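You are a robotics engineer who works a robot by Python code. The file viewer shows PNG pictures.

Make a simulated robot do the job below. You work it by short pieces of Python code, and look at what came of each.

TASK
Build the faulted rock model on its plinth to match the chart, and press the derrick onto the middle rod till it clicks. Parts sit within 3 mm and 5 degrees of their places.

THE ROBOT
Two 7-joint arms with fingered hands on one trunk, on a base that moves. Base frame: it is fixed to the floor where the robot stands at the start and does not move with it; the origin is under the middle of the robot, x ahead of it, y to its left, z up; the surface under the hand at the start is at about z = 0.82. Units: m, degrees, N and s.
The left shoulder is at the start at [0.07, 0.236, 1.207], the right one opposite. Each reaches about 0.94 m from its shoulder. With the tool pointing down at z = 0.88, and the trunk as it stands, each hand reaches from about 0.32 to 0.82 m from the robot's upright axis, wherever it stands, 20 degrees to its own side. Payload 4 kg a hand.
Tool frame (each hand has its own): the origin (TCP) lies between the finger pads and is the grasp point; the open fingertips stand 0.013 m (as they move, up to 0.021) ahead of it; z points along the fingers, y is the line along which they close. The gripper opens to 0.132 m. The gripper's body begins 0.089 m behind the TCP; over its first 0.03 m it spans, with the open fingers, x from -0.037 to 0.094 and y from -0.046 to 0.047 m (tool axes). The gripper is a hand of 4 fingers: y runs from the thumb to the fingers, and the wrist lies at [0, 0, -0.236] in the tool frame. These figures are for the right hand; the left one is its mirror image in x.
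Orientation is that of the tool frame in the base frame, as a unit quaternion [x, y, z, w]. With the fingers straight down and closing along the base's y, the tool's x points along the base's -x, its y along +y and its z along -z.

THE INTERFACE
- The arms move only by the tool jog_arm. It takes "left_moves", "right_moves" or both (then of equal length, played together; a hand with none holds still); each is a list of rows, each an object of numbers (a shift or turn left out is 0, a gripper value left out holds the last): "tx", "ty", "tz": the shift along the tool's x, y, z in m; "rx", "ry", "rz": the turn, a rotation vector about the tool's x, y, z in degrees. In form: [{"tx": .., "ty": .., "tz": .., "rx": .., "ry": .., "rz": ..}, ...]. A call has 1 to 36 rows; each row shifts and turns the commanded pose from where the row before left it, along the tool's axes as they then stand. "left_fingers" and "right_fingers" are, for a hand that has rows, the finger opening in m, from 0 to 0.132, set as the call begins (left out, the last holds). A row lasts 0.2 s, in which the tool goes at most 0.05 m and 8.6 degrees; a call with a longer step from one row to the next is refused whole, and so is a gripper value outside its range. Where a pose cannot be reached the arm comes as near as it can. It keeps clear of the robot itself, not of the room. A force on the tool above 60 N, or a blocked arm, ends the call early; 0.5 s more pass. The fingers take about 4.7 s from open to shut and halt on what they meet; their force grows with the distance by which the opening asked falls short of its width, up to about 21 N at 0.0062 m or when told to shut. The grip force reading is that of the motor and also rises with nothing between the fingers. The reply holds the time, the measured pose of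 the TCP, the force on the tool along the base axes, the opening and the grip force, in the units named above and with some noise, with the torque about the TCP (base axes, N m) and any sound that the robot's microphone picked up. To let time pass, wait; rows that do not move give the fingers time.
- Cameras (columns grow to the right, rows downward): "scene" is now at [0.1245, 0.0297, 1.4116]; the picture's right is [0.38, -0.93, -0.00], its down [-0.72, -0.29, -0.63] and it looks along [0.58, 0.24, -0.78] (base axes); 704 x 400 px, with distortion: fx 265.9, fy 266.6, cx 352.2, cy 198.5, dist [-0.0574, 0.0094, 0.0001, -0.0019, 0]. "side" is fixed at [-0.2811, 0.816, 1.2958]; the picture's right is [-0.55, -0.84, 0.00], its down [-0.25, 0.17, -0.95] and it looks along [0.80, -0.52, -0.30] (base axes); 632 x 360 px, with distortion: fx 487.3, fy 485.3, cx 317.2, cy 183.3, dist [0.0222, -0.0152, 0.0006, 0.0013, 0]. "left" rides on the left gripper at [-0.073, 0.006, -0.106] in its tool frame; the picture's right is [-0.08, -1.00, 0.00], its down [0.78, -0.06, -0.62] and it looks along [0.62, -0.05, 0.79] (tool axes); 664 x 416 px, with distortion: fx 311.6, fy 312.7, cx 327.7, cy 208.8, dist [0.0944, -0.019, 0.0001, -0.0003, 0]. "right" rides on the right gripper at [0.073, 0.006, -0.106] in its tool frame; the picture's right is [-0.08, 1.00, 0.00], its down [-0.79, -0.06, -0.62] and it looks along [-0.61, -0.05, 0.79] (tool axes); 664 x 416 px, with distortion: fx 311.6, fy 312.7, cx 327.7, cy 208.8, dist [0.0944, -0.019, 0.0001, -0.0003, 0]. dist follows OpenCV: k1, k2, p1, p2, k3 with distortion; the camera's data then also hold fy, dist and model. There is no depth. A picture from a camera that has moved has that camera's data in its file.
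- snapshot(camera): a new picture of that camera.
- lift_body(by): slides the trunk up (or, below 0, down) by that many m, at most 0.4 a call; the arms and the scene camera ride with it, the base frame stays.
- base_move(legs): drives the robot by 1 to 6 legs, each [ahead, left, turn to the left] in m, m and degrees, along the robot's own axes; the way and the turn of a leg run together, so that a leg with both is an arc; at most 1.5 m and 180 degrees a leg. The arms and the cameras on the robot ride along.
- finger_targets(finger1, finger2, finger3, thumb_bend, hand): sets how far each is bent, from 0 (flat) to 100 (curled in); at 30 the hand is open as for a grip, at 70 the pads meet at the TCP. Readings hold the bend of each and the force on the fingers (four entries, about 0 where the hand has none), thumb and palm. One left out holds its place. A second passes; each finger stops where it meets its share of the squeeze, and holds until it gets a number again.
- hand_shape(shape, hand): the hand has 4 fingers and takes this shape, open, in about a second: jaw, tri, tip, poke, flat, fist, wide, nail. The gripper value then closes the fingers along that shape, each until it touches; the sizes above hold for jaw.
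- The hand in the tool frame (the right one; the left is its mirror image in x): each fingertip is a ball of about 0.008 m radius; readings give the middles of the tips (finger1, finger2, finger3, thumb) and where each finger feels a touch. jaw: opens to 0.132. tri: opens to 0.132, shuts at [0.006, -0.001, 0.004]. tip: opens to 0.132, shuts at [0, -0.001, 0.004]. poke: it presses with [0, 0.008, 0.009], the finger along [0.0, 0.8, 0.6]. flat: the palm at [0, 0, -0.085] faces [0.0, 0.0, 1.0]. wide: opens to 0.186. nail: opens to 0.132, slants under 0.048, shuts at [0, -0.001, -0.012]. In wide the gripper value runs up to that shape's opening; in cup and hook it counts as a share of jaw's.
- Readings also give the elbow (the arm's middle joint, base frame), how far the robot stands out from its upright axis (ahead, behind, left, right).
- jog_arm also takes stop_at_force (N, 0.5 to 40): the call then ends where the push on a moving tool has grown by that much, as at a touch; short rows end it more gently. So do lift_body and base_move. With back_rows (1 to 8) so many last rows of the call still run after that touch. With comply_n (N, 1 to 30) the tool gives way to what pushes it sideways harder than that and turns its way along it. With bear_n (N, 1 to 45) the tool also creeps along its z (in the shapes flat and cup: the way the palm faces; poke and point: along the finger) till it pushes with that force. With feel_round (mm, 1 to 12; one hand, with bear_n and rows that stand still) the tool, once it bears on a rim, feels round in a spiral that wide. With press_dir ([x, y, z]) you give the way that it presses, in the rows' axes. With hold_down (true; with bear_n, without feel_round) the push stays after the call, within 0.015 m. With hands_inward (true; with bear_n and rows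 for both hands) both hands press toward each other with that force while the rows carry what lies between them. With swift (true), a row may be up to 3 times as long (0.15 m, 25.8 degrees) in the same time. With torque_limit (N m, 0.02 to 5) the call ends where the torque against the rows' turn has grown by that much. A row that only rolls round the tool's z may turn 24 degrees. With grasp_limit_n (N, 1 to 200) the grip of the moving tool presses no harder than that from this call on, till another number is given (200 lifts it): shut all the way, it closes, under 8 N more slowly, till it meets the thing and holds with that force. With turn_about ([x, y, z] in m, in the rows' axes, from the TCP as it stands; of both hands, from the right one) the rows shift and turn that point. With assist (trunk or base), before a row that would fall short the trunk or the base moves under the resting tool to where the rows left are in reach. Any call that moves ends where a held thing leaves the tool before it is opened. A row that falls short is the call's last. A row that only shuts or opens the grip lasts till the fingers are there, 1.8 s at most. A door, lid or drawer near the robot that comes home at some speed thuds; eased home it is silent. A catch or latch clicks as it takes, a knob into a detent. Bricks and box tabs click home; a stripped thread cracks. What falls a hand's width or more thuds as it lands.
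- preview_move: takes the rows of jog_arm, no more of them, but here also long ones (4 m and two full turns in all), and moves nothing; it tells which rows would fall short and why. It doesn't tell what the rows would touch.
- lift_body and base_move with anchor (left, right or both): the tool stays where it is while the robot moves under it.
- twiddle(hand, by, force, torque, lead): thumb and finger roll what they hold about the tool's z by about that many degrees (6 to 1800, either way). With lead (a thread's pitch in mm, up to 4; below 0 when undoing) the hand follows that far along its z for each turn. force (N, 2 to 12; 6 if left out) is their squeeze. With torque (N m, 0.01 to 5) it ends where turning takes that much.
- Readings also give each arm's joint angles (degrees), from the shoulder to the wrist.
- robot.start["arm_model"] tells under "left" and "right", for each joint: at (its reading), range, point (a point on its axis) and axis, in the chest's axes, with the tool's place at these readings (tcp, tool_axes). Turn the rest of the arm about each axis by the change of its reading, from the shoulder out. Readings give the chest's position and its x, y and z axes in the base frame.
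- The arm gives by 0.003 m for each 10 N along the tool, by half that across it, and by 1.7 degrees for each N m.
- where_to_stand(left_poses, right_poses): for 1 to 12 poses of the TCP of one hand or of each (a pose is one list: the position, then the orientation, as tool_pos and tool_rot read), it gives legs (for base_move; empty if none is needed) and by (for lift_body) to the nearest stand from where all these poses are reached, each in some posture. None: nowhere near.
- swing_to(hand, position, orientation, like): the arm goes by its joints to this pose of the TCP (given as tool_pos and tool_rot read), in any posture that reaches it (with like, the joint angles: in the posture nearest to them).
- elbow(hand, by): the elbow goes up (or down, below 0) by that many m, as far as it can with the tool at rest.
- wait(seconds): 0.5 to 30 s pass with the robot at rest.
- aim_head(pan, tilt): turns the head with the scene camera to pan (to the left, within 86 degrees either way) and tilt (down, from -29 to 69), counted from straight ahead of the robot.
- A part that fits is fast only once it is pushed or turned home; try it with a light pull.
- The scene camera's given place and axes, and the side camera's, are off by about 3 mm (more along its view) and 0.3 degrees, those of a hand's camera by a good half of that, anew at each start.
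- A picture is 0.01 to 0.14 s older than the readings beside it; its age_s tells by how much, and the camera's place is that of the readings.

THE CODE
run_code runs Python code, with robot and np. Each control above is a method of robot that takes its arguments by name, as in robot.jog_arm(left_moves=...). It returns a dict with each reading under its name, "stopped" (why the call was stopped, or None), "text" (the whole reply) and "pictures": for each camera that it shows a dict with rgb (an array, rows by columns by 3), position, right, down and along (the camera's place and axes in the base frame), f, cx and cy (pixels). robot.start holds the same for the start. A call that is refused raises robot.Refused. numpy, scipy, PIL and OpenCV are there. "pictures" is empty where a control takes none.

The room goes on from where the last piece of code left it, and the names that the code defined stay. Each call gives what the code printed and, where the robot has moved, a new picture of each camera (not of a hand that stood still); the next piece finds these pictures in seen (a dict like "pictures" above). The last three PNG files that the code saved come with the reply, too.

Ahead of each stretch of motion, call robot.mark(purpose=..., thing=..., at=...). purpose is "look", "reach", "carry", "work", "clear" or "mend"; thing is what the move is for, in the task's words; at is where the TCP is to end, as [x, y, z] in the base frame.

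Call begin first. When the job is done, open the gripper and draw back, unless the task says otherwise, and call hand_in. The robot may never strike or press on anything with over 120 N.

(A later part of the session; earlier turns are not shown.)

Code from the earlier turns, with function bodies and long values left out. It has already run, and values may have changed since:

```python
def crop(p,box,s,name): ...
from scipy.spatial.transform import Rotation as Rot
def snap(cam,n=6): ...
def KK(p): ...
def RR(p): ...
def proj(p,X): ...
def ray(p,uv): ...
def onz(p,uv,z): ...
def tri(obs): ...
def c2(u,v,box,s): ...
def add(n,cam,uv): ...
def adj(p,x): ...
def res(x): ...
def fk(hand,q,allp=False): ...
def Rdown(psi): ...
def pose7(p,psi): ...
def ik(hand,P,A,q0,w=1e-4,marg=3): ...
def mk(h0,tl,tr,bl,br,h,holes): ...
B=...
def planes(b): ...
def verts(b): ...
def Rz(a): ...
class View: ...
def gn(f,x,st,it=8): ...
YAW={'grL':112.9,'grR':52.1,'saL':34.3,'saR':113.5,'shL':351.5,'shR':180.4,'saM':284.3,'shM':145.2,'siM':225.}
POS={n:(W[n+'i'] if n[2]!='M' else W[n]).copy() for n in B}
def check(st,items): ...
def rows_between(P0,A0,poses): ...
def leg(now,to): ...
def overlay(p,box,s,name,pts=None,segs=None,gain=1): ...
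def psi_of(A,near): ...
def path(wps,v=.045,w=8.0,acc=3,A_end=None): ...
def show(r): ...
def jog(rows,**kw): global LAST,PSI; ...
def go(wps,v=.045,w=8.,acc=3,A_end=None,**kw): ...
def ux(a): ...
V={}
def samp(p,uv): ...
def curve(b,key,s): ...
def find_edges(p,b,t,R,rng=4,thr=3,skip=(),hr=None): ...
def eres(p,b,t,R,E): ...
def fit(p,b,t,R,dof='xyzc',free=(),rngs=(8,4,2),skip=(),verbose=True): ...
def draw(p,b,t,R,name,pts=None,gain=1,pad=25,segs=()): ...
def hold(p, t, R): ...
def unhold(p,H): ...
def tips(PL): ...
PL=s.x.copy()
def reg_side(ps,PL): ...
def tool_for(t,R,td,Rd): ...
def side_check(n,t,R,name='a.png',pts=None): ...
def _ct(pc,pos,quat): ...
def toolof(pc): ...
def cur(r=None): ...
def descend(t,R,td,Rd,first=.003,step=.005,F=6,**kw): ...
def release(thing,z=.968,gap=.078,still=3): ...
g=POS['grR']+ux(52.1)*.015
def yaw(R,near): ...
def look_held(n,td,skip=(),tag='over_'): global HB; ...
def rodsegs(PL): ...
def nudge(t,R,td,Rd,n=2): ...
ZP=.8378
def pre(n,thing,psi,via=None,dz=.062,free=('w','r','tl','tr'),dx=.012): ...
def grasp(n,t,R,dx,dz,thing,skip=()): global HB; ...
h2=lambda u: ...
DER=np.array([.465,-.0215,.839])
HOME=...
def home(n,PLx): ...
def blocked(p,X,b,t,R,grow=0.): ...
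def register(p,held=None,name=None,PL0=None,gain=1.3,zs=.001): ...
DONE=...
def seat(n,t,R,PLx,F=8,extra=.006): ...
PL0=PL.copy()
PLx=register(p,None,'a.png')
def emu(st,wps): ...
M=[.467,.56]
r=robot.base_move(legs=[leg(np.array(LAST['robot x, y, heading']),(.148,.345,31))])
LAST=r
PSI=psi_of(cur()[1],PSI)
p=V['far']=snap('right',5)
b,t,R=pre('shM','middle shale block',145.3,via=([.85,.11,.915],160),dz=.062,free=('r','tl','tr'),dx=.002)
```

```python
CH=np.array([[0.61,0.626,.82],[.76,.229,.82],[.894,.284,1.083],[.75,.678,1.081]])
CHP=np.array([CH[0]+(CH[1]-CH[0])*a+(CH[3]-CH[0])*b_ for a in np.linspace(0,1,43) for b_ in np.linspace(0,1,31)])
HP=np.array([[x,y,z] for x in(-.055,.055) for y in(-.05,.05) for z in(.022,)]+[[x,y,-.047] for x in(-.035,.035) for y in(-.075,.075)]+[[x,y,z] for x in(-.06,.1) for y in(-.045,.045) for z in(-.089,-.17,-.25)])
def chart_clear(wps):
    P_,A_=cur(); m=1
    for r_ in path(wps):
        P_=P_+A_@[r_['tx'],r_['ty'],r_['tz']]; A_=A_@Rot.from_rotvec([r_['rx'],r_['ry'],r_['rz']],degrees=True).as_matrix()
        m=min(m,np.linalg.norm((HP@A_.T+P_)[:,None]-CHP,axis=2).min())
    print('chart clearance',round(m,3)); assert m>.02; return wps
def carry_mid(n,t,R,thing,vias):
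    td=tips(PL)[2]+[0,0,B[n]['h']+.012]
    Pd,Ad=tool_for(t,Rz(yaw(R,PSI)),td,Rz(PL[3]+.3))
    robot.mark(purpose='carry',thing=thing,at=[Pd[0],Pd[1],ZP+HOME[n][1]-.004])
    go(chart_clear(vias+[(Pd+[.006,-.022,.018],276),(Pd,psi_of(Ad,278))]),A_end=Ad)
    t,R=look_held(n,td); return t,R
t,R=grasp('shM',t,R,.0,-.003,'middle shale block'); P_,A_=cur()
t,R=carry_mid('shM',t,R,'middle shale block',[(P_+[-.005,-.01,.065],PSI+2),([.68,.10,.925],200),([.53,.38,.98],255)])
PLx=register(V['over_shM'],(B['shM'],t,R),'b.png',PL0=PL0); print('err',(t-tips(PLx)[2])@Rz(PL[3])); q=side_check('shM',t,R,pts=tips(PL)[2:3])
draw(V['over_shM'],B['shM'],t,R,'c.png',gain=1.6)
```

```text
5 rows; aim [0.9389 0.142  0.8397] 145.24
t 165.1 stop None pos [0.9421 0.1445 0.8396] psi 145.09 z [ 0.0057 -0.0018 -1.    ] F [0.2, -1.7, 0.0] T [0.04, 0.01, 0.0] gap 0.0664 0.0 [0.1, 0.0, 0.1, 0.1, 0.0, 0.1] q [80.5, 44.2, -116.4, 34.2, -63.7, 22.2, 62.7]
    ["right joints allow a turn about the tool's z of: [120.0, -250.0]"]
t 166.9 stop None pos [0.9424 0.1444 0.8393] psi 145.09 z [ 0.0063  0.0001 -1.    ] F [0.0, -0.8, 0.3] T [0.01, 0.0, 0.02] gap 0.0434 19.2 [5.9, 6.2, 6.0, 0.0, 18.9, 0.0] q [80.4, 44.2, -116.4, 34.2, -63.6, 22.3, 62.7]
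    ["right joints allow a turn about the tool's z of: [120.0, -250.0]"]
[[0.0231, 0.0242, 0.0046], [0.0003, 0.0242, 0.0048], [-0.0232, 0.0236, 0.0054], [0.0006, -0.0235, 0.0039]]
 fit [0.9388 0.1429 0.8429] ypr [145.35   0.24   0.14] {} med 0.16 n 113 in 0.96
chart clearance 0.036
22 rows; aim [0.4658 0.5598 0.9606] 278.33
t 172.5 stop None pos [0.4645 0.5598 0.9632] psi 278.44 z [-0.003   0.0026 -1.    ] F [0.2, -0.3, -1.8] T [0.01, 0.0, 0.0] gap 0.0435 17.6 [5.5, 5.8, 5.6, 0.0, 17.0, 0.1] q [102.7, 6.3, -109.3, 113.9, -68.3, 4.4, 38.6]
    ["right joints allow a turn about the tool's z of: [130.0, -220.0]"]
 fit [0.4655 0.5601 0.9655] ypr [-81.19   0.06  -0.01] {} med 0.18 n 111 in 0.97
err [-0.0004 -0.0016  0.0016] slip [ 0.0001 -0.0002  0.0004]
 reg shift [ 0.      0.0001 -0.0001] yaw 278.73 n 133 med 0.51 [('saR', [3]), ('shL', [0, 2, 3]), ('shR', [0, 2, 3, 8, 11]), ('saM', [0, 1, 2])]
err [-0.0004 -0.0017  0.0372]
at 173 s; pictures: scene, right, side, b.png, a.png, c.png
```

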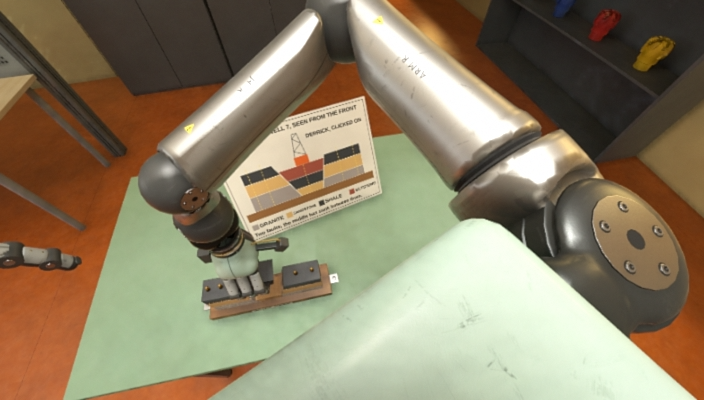

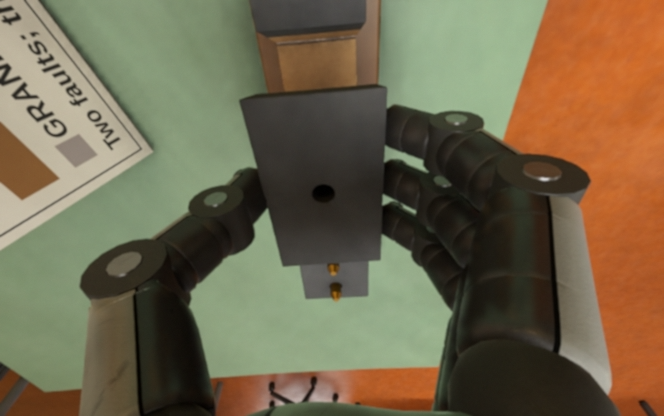

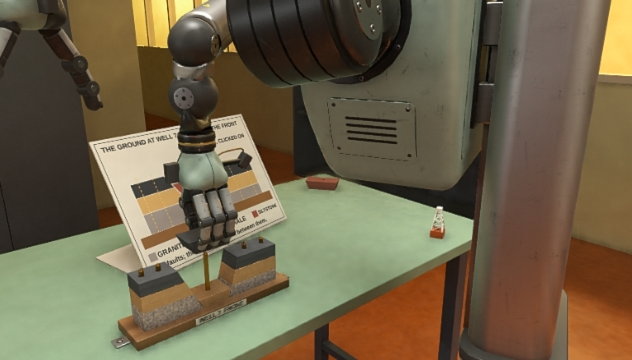

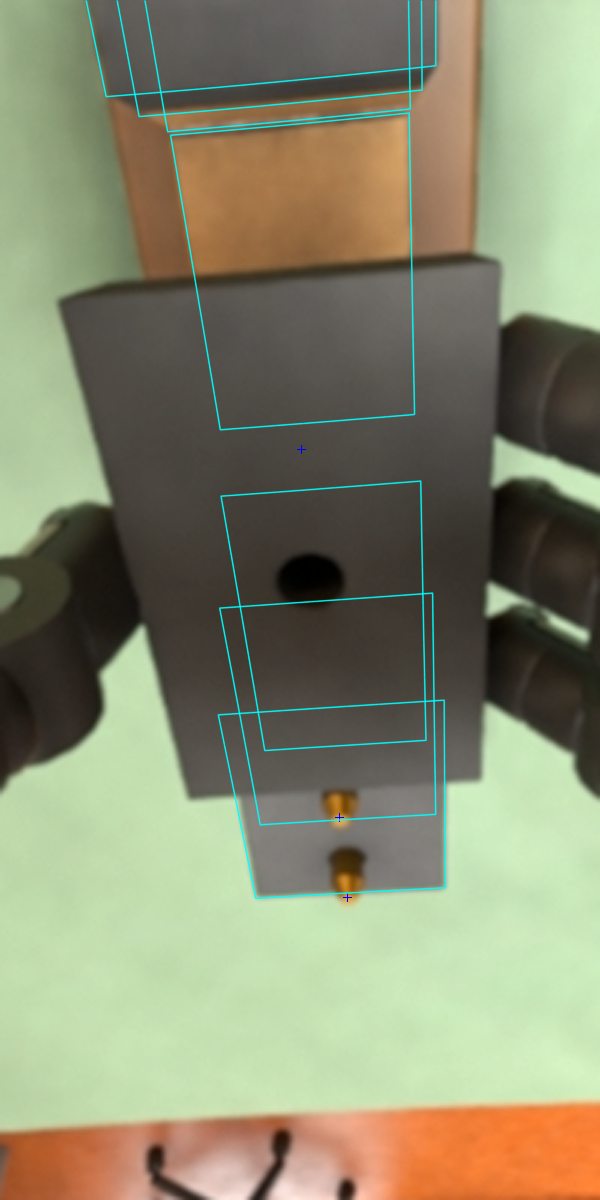

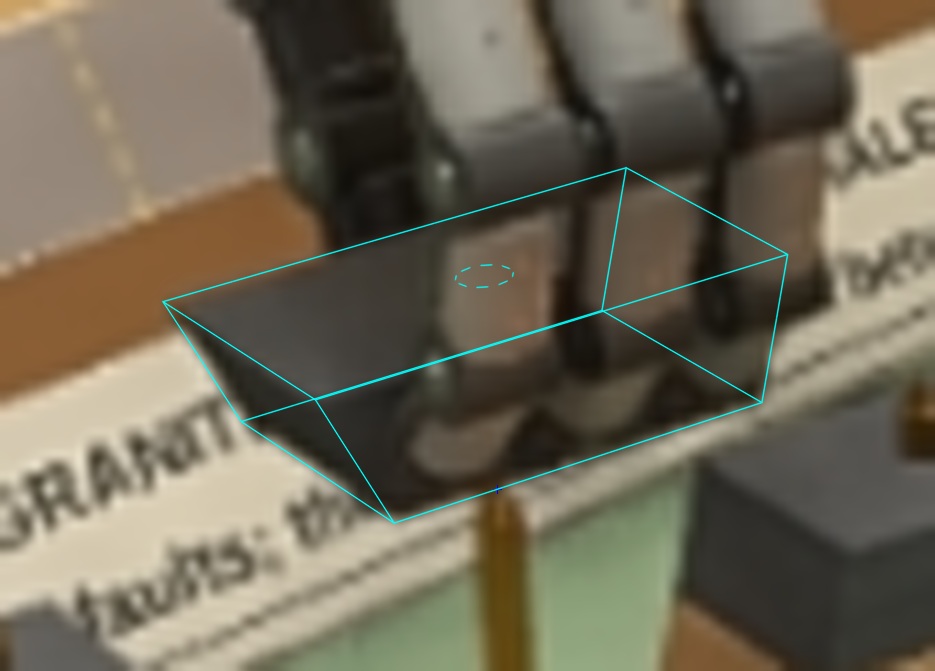

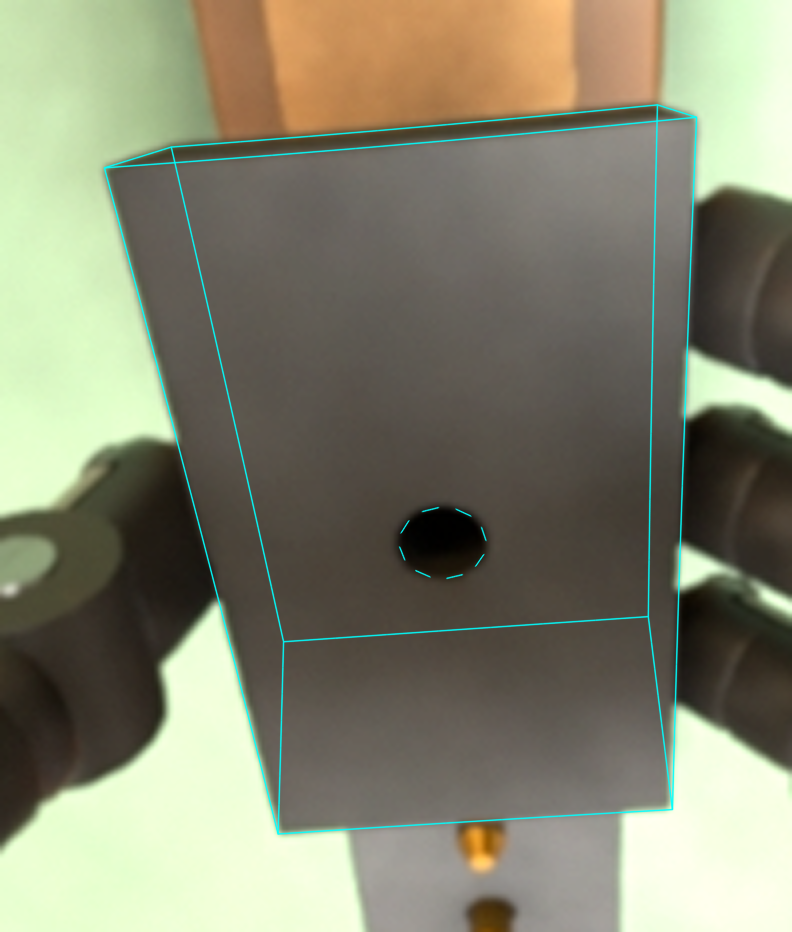

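```python
PL[3]=278.6
t,R=seat('shM',t,R,PLx,F=7); q=side_check('shM',t,R,name='b.png')
assert abs(t[2]-(ZP+.0415))<.003
DONE.append('shM')
release('middle shale block',z=.958,gap=.066,still=2)
V['up_shM']=p=snap('right',4); PLx=register(p,None,'c.png',PL0=PL0)
g=np.array([.929,-.004,.907])
robot.mark(purpose='reach',thing='siltstone block',at=[.931,-.002,.84])
go(chart_clear([([.52,.38,.958],268),([.68,.08,.92],245),(g,225)]))
p=V['pre_siM']=snap('right',4)
b,t,R,E=fit(p,B['siM'],[.931,-.002,.845],Rz(225),dof='xyc',rngs=(14,8),verbose=False)
b,t,R,E=fit(p,B['siM'],t,R,free=('r','tl','tr'),rngs=(6,3,2)); draw(p,b,t,R,'a.png')
```

```text
aim [0.466  0.5597 0.8704]
t 174.4 stop stopped in row 7 (right hand): the force on the tool changed by as much as was asked; the commanded pose now lies on the row's line, as far along as the tool got pos [0.466  0.5607 0.9439] psi 278.60 z [-0.0102  0.0035 -0.9999] F [-2.7, 2.1, -3.3] T [0.01, 0.04, 0.0] gap 0.0435 18.2 [5.6, 6.1, 5.9, 0.0, 15.5, 0.0] q [100.5, 6.2, -110.9, 112.6, -67.3, 2.3, 37.2]
    ["right joints allow a turn about the tool's z of: [140.0, -220.0]", "stopped in row 7 (right hand): the force on the tool changed by as much as was asked; the commanded pose now lies on the row's line, as far along as the tool got"]
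 fit [0.4662 0.5611 0.9456] ypr [-81.31  -0.58   0.06] {} med 0.09 n 90 in 0.99
err [-0.0013 -0.0008  0.0663] slip [0.0002 0.0007 0.0009]
Traceback (most recent call last):
  File "code45", line 4, in <module>
    assert abs(t[2]-(ZP+.0415))<.003
           ^^^^^^^^^^^^^^^^^^^^^^^^^
AssertionError
at 174 s; pictures: scene, right, side, b.png
```

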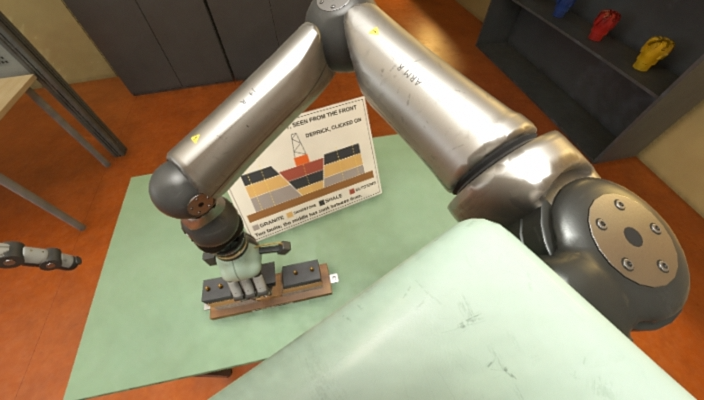

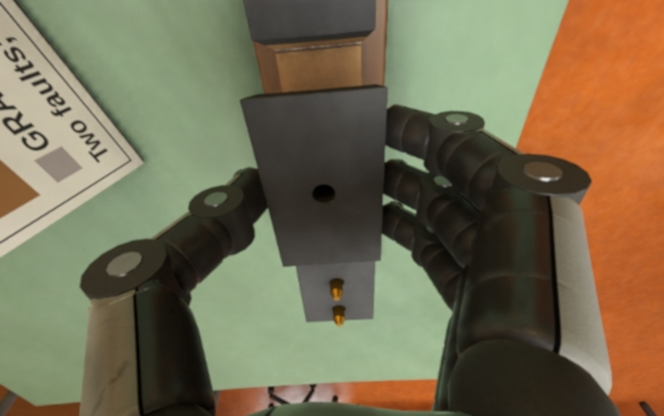

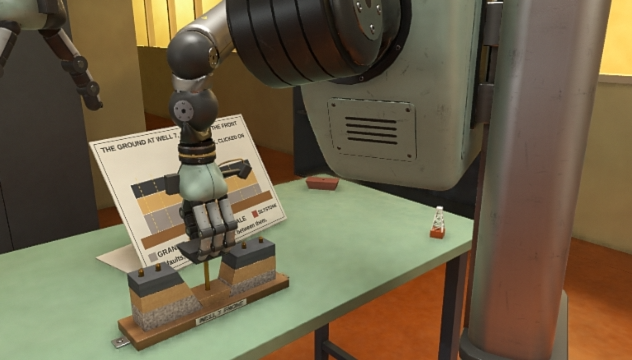

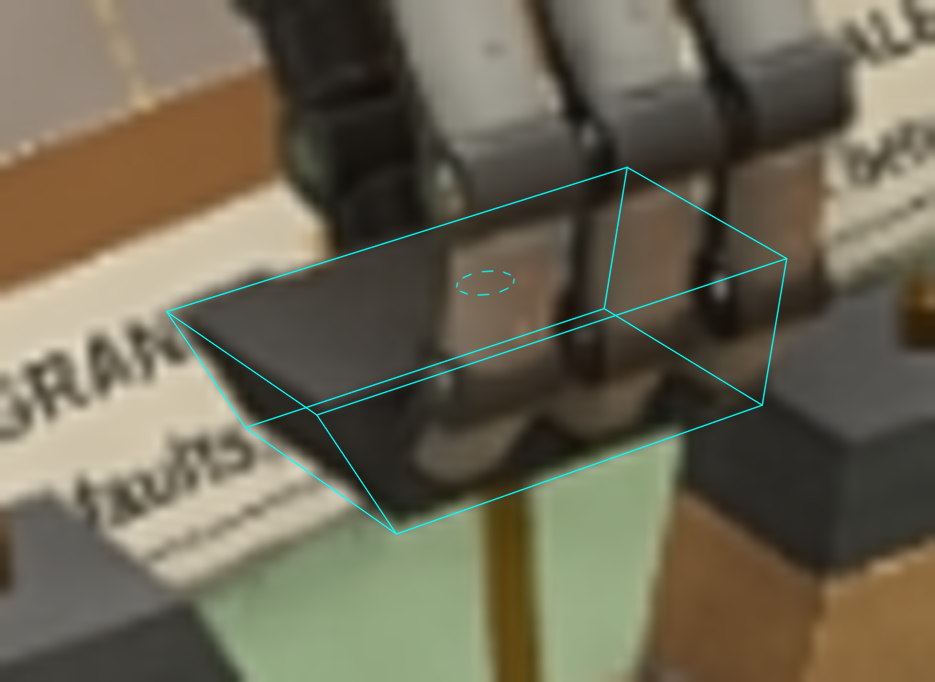

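```python
def slide(n,t,dxy,F=8,extra=.006):
    P0,A0=cur(); zt=P0[2]-(t[2]-(ZP+HOME[n][1]))-extra
    Pa=P0+[dxy[0],dxy[1],-.002]; m=int(np.ceil((Pa[2]-zt)/.005))
    jog(rows_between(P0,A0,[(Pa,A0)]+[(np.r_[Pa[:2],Pa[2]+(zt-Pa[2])*i/m],A0) for i in range(1,m+1)]),stop_at_force=F)
    return look_held(n,home(n,PL)[0],skip=(('h',0),('h',1)),tag='down_')
t,R=slide('shM',t,[-.0009,.0007]); q=side_check('shM',t,R,name='b.png')
```

```text
t 178.5 stop stopped in row 16 (right hand): the force on the tool changed by as much as was asked; the commanded pose now lies on the row's line, as far along as the tool got pos [0.4653 0.5612 0.8761] psi 278.51 z [-0.0045  0.0039 -1.    ] F [-2.2, -1.1, -1.1] T [-0.04, -0.06, 0.01] gap 0.0436 19.2 [5.8, 6.6, 6.6, 0.1, 17.2, 0.0] q [93.0, 3.9, -116.3, 106.9, -63.8, -4.5, 33.5]
    ["right joints allow a turn about the tool's z of: [140.0, -220.0]", "stopped in row 16 (right hand): the force on the tool changed by as much as was asked; the commanded pose now lies on the row's line, as far along as the tool got"]
 fit [0.4669 0.5611 0.8798] ypr [-81.3   -0.27   0.05] {} med 0.08 n 84 in 0.98
err [-0.0012  0.      0.0003] slip [ 0.0001  0.     -0.0007]
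at 178 s; pictures: scene, right, side, b.png
```

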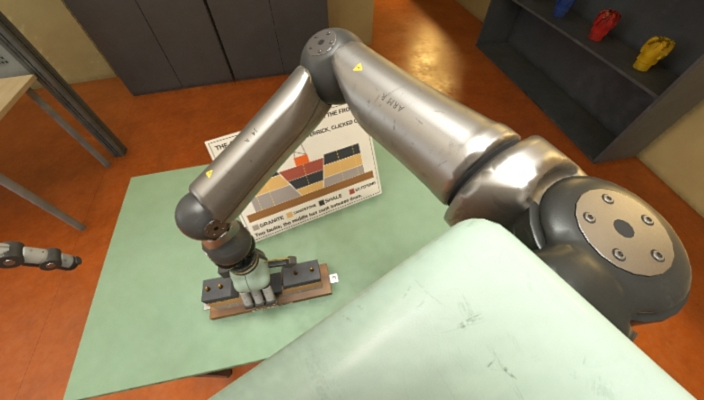

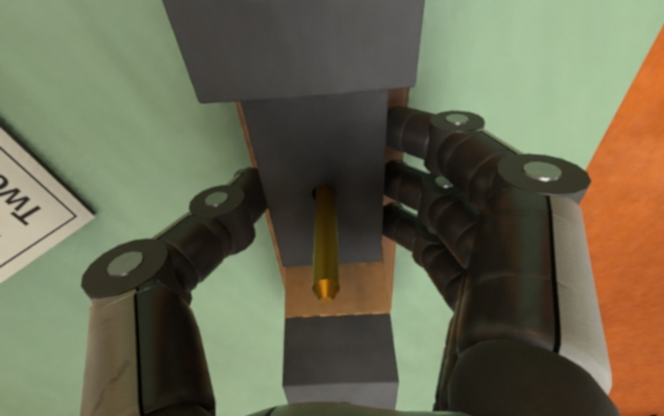

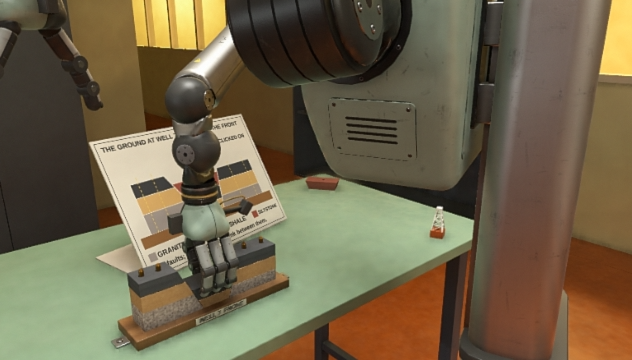

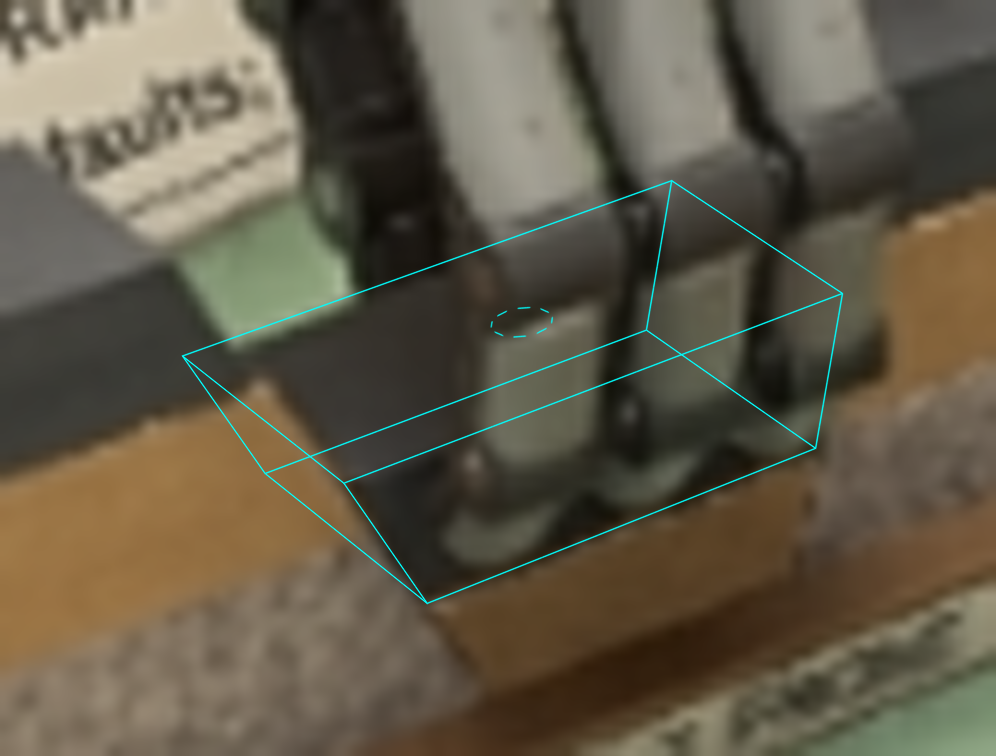

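```python
DONE.append('shM')
release('middle shale block',z=.958,gap=.066,still=2)
V['up_shM']=p=snap('right',4); PLx=register(p,None,'c.png',PL0=PL0)
g=np.array([.929,-.004,.907])
robot.mark(purpose='reach',thing='siltstone block',at=[.931,-.002,.84])
go(chart_clear([([.53,.38,.958],268),([.68,.08,.92],245),(g,225)]))
p=V['pre_siM']=snap('right',4)
b,t,R,E=fit(p,B['siM'],[.931,-.002,.845],Rz(225),dof='xyc',rngs=(14,8),verbose=False)
b,t,R,E=fit(p,B['siM'],t,R,free=('r','tl','tr'),rngs=(6,3,2)); draw(p,b,t,R,'a.png')
```

```text
t 181.2 stop None pos [0.4651 0.5601 0.9571] psi 278.44 z [ 0.0061 -0.0052 -1.    ] F [-0.2, -0.1, -1.3] T [0.03, -0.01, 0.02] gap 0.0653 0.1 [0.0, 0.1, 0.0, 0.0, 0.0, 0.0] q [100.9, 6.0, -108.5, 113.0, -70.3, 3.2, 38.2]
    ["right joints allow a turn about the tool's z of: [130.0, -220.0]"]
 reg shift [ 0.0004 -0.0001 -0.0002] yaw 278.85 n 283 med 0.52 [('saL', [0, 1, 2, 9, 10]), ('saR', [3]), ('shL', [0, 1, 2, 3, 9, 10]), ('shR', [0, 2, 3, 8, 11]), ('shM', [0, 1, 2, 3])]
chart clearance 0.099
20 rows; aim [ 0.929 -0.004  0.907] 225
t 186.4 stop None pos [ 0.9292 -0.0016  0.9052] psi 224.77 z [-0.0049  0.0066 -1.    ] F [-0.5, 0.4, 0.2] T [-0.01, 0.02, -0.01] gap 0.0653 0.1 [0.0, 0.1, 0.0, 0.1, 0.1, 0.1] q [89.1, 57.2, -124.0, 34.2, -68.3, 28.3, -31.5]
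    ["right joints allow a turn about the tool's z of: [220.0, -150.0]"]
 fit [ 0.933  -0.002   0.8451] ypr [-135.23    0.      0.  ] {'r': np.float64(4.4), 'tl': np.float64(-53.83), 'tr': np.float64(46.71)} med 0.08 n 133 in 1.0
at 186 s; pictures: scene, right, side, c.png, a.png
```

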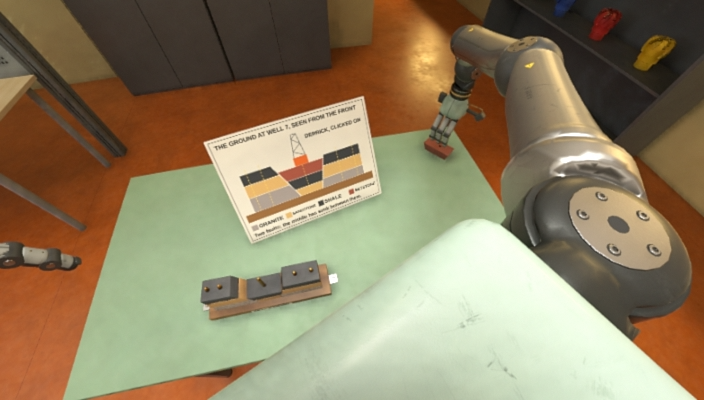

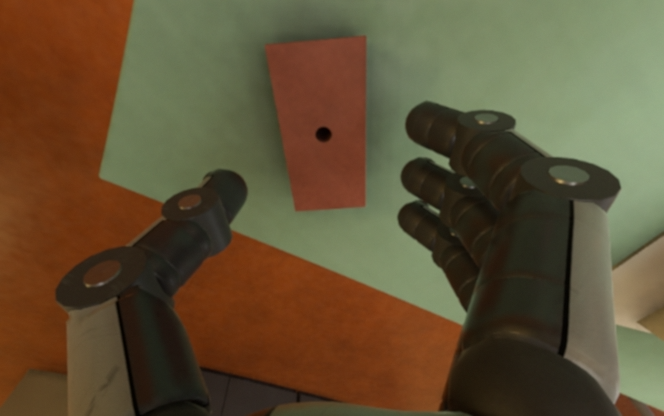

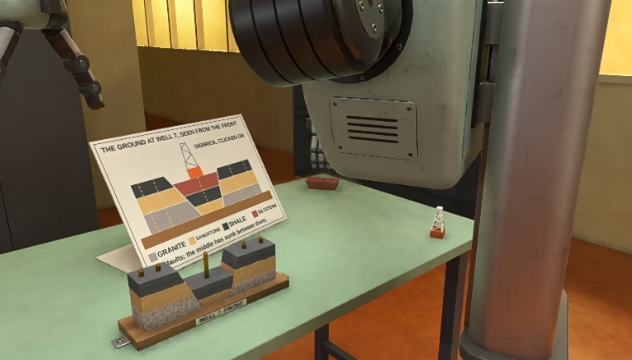

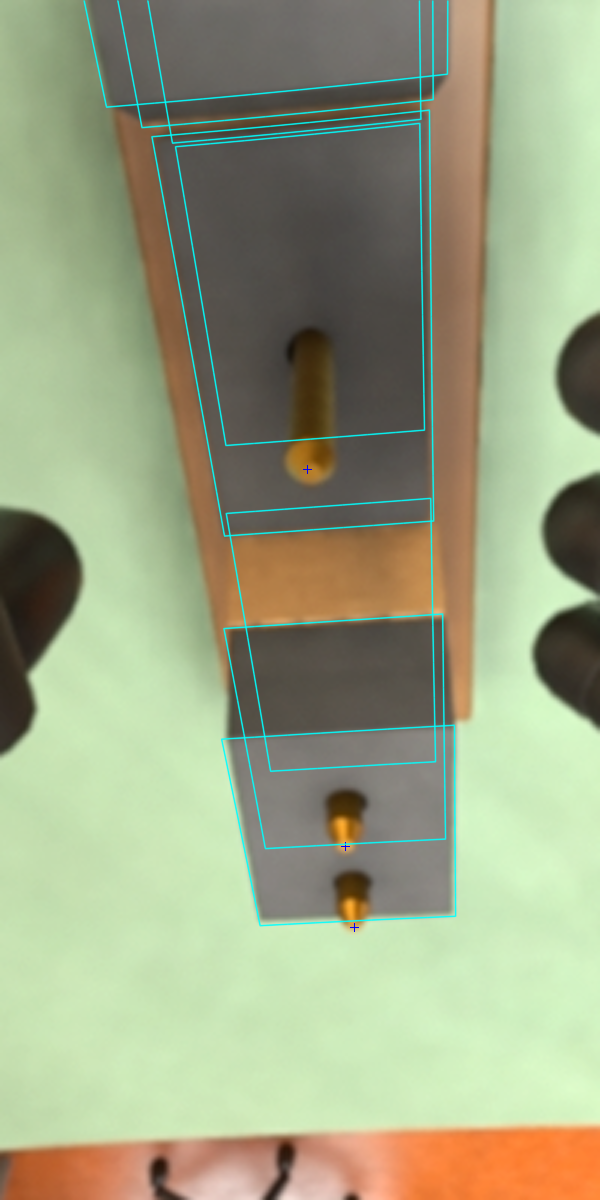

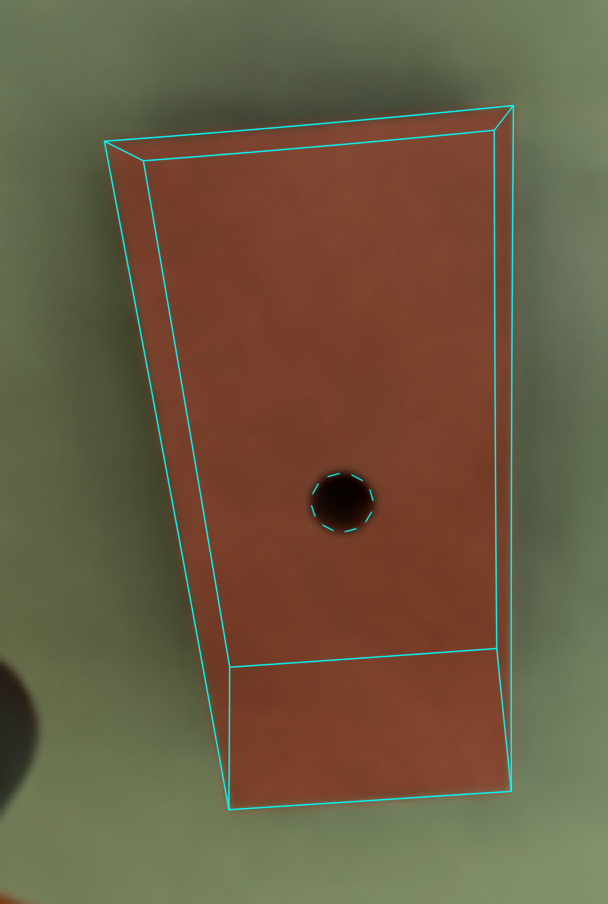

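```python
B['siM'].update(tl=-.0538,tr=.0467)
t,R=grasp('siM',t,R,-.001,-.004,'siltstone block'); P_,A_=cur()
t,R=carry_mid('siM',t,R,'siltstone block',[(P_+[-.005,0,.065],PSI+1),([.68,.10,.925],243),([.53,.38,.98],266)])
PLx=register(V['over_siM'],(B['siM'],t,R),'b.png',PL0=PL0); print('err',(t-tips(PLx)[2])@Rz(PL[3])); q=side_check('siM',t,R,pts=tips(PL)[2:3])
draw(V['over_siM'],B['siM'],t,R,'c.png',gain=1.3)
```

```text
5 rows; aim [ 0.9337 -0.0013  0.8411] 224.77
t 187.8 stop None pos [ 0.9362 -0.0024  0.8397] psi 224.82 z [ 0.0018  0.0008 -1.    ] F [0.2, 0.3, -0.3] T [0.0, -0.03, 0.01] gap 0.0653 0.1 [0.1, 0.0, 0.0, 0.0, 0.0, 0.1] q [77.3, 49.8, -129.2, 23.1, -56.6, 39.1, -25.6]
    ["right joints allow a turn about the tool's z of: [200.0, -160.0]"]
t 189.7 stop None pos [ 0.936  -0.0022  0.84  ] psi 224.82 z [ 0.0011  0.0026 -1.    ] F [-0.8, 0.7, -0.3] T [0.03, 0.01, -0.04] gap 0.0444 21.4 [6.4, 6.4, 6.4, 0.0, 18.4, 0.0] q [77.4, 49.8, -129.2, 23.1, -56.7, 39.1, -25.6]
    ["right joints allow a turn about the tool's z of: [200.0, -160.0]"]
[[0.0229, 0.0244, 0.0049], [-0.0002, 0.0238, 0.0049], [-0.0226, 0.0243, 0.0052], [-0.0012, -0.0232, 0.0027]]
 fit [ 0.9352 -0.0032  0.8443] ypr [-135.12   -0.07   -0.25] {} med 0.11 n 143 in 1.0
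chart clearance 0.097
21 rows; aim [0.4662 0.5604 0.9615] 278.87
t 195.2 stop None pos [0.4664 0.5621 0.9583] psi 278.60 z [ 0.0017 -0.0041 -1.    ] F [0.0, -0.4, -2.5] T [-0.02, 0.02, -0.03] gap 0.0442 21.1 [6.1, 6.2, 6.2, 0.0, 18.5, 0.0] q [103.5, 5.1, -110.8, 112.9, -67.2, 4.9, 38.5]
    ["right joints allow a turn about the tool's z of: [130.0, -220.0]"]
 fit [0.4682 0.562  0.961 ] ypr [-81.44  -0.16  -0.01] {} med 0.17 n 143 in 0.99
err [-0.0019  0.0013 -0.005 ] slip [-0.0002 -0.0002  0.0005]
 reg shift [-0.      0.0008 -0.0011] yaw 278.67 n 119 med 0.33 [('saR', [3]), ('shL', [0, 2, 3]), ('shR', [0, 2, 3, 8, 11]), ('shM', [0, 1, 2])]
err [-0.0018  0.0005  0.0336]
at 195 s; pictures: scene, right, side, b.png, a.png, c.png
```

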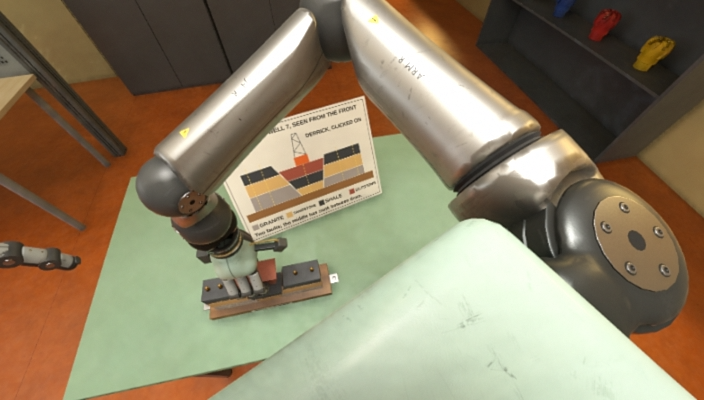

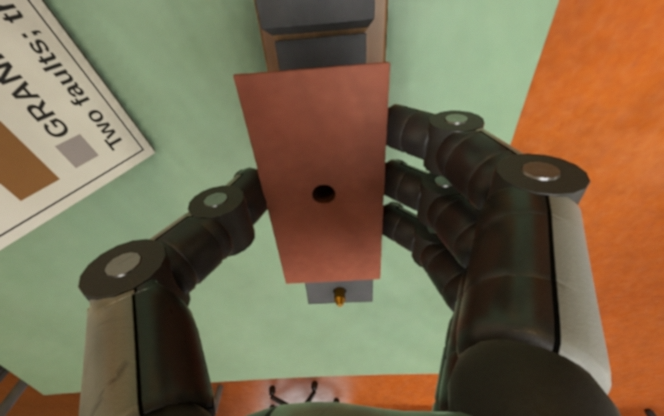

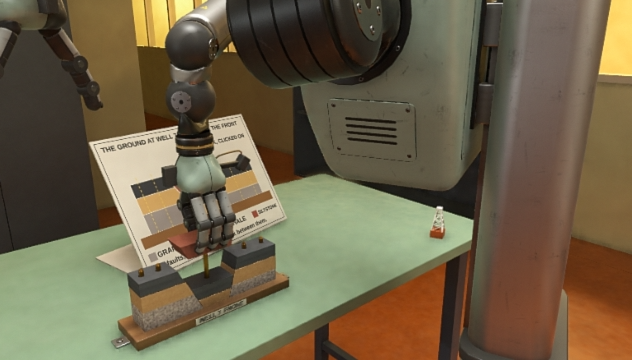

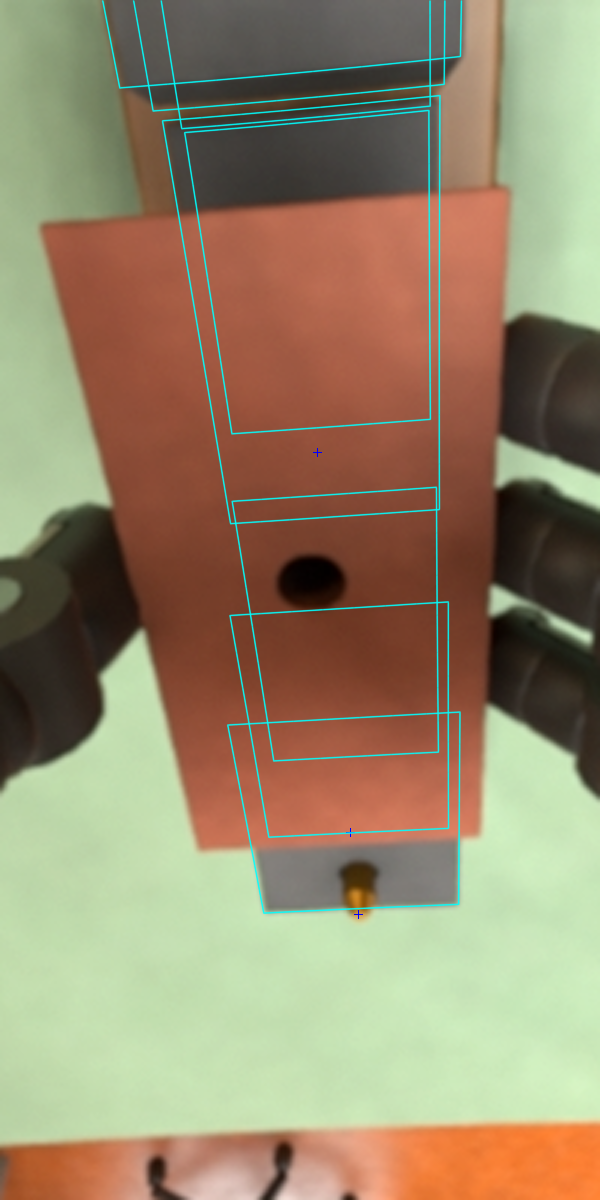

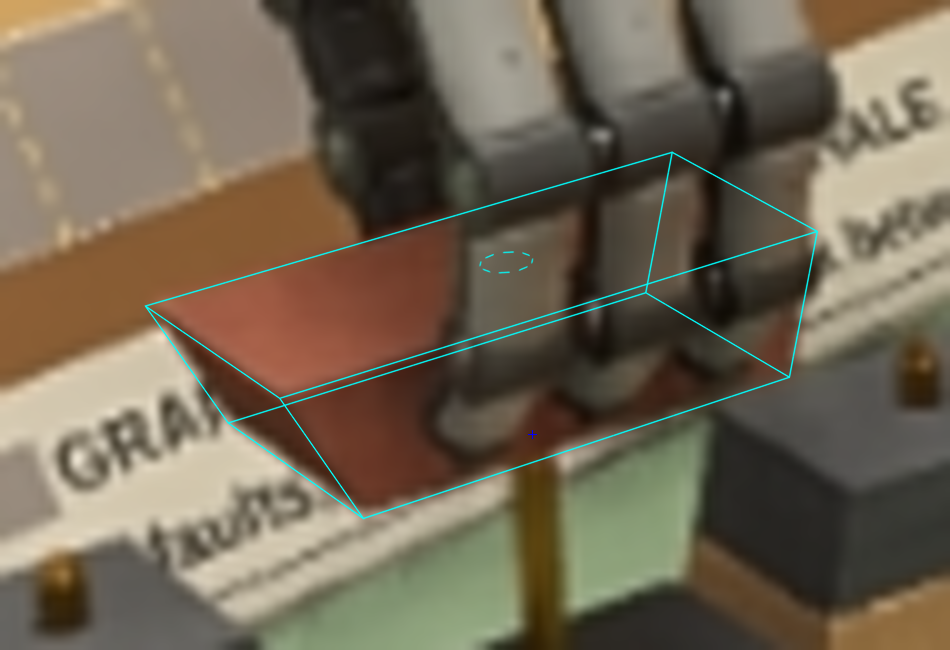

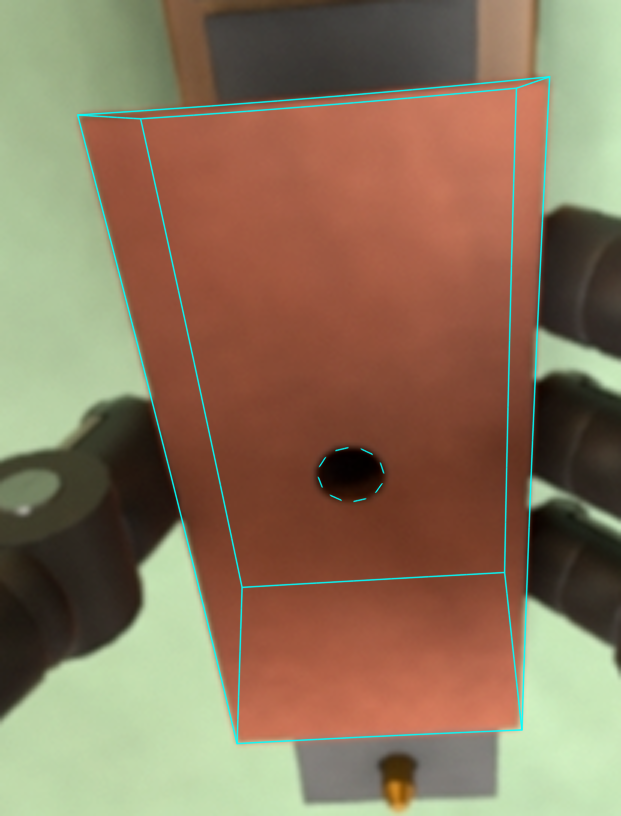

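```python
PLx[:3]+=Rz(PL[3])@[-.0008,-.0005,0]
t,R=seat('siM',t,R,PLx,F=8); q=side_check('siM',t,R,name='b.png')
assert abs(t[2]-(ZP+.067))<.003
DONE.append('siM')
release('siltstone block',z=.958,gap=.066,still=2)
V['up_siM']=p=snap('right',4); PLx=register(p,None,'c.png',PL0=PL0)
```

```text
aim [0.4663 0.5611 0.8938]
t 198.8 stop stopped in row 15 (right hand): the force on the tool changed by as much as was asked; the commanded pose now lies on the row's line, as far along as the tool got pos [0.4644 0.5604 0.9005] psi 278.60 z [ 0.0032 -0.0054 -1.    ] F [0.8, 0.4, -1.9] T [0.01, -0.05, 0.01] gap 0.0445 20.6 [6.0, 6.3, 6.3, 0.0, 19.2, 0.0] q [97.1, 3.4, -115.4, 109.5, -64.5, -1.5, 36.3]
    ["right joints allow a turn about the tool's z of: [140.0, -220.0]", "stopped in row 15 (right hand): the force on the tool changed by as much as was asked; the commanded pose now lies on the row's line, as far along as the tool got"]
 fit [0.4672 0.5602 0.9046] ypr [-81.37   0.1   -0.39] {} med 0.12 n 118 in 0.96
err [ 0.0006 -0.0002  0.0008] slip [-0.0006  0.0003 -0.0001]
t 201.3 stop None pos [0.4658 0.5619 0.9594] psi 278.60 z [-0.0045  0.0039 -1.    ] F [0.5, 0.5, -0.5] T [0.03, -0.01, 0.01] gap 0.0654 0.0 [0.0, 0.0, 0.0, 0.0, 0.0, 0.0] q [102.5, 6.0, -109.7, 113.5, -68.0, 4.1, 38.2]
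    ["right joints allow a turn about the tool's z of: [130.0, -220.0]"]
 reg shift [-0.0003 -0.0007  0.0008] yaw 278.41 n 194 med 0.25 [('shL', [0, 1, 2, 3, 9, 10]), ('shR', [3, 11]), ('siM', [0, 1, 2, 3])]
at 201 s; pictures: scene, right, side, b.png, c.png
```

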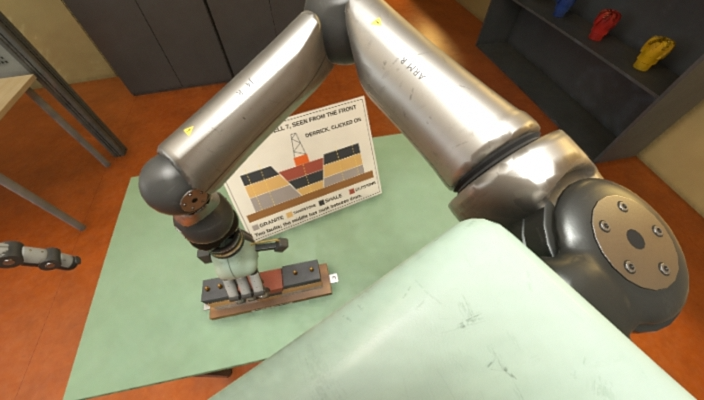

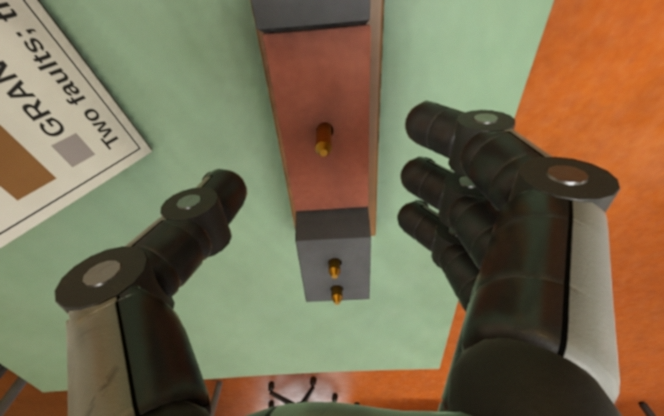

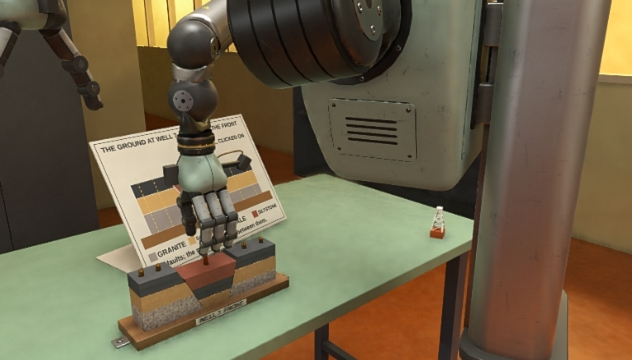

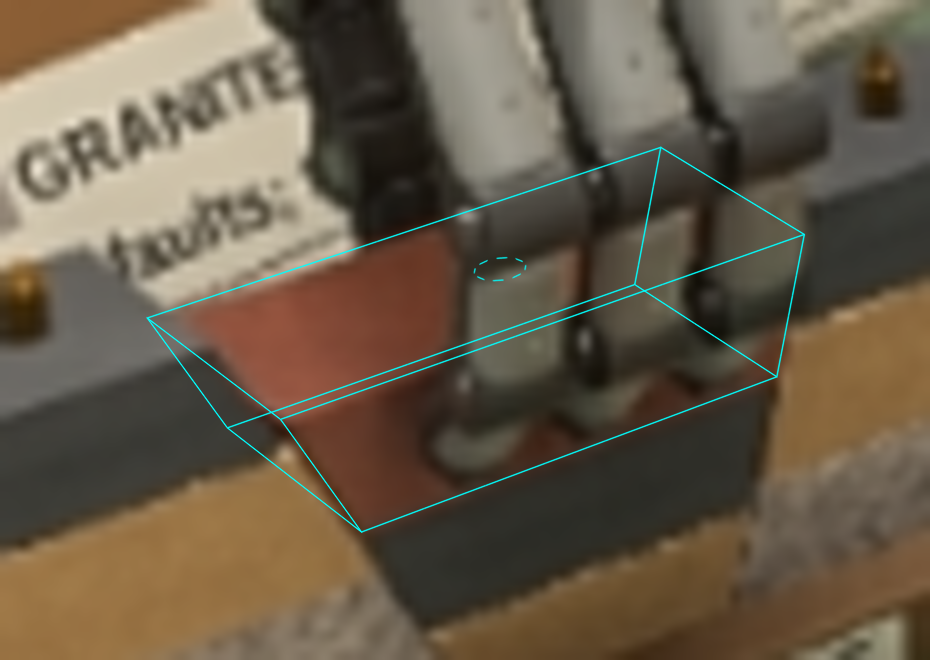

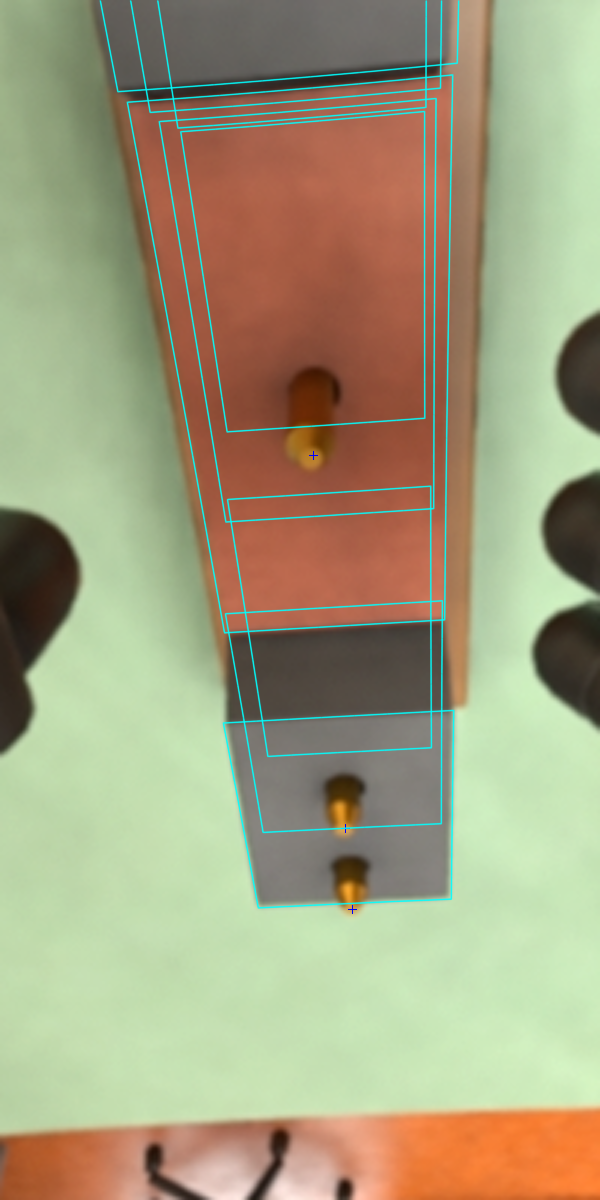

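```python
g=np.r_[DER[:2],.923]
wps=[([.60,.36,.955],262),([.63,.10,.925],232),(g,210.3)]
rows=path(chart_clear(wps)); print(robot.preview_move(right_moves=rows+[dict(tz=.088)])['text'])
assert robot.preview_move(right_moves=rows+[dict(tz=.088)])['text'].startswith('every')
robot.mark(purpose='reach',thing='derrick',at=[DER[0],DER[1],.836])
r=robot.hand_shape(shape='tip',hand='right'); LAST=r; show(r); print(r['right_fingertips'])
go(wps,right_fingers=.054); print(LAST['right_fingertips'])
p=V['pre_der']=snap('right',5)
B['der']=dict(tl=-.015,tr=.015,bl=-.015,br=.015,w=.03,h=.019,holes=[],r=.0044)
draw(p,B['der'],DER,Rz(210.3),'a.png',pts=[DER+[0,0,.057]])
```

```text
chart clearance 0.091
every row is in reach
right fingertips at the last pose, as now bent (base frame): [[0.426, 0.001, 0.828], [0.446, 0.012, 0.828], [0.465, 0.024, 0.829], [0.488, -0.06, 0.831]]
t 202.2 stop None pos [0.4656 0.5622 0.959 ] psi 278.60 z [-0.0045  0.0039 -1.    ] F [-0.4, -0.6, 0.5] T [0.05, 0.01, 0.02] gap 0.1319 0.1 [0.0, 0.0, 0.0, 0.0, 0.0, 0.1] q [102.5, 6.0, -109.7, 113.4, -68.0, 4.1, 38.2]
[[0.023, 0.0967, -0.0062], [0.0007, 0.0732, 0.0063], [-0.0225, 0.0966, -0.0076], [0.0001, -0.0739, 0.0046]]
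18 rows; aim [ 0.465  -0.0215  0.923 ] 210.3
t 206.9 stop None pos [ 0.465  -0.0226  0.9235] psi 210.49 z [ 0.0049 -0.0028 -1.    ] F [0.1, 0.1, -0.4] T [-0.04, -0.06, -0.01] gap 0.0549 0.1 [0.1, 0.0, 0.1, 0.0, 0.0, 0.0] q [73.3, 138.6, -106.6, 142.4, -62.4, -13.5, -1.1]
    ["right joints allow a turn about the tool's z of: [170.0, -170.0]"]
[[0.0225, 0.1008, -0.0102], [0.0009, 0.0351, 0.0046], [-0.0236, 0.1027, -0.0123], [0.0003, -0.0364, 0.0024]]
at 207 s; pictures: scene, right, side, a.png
```

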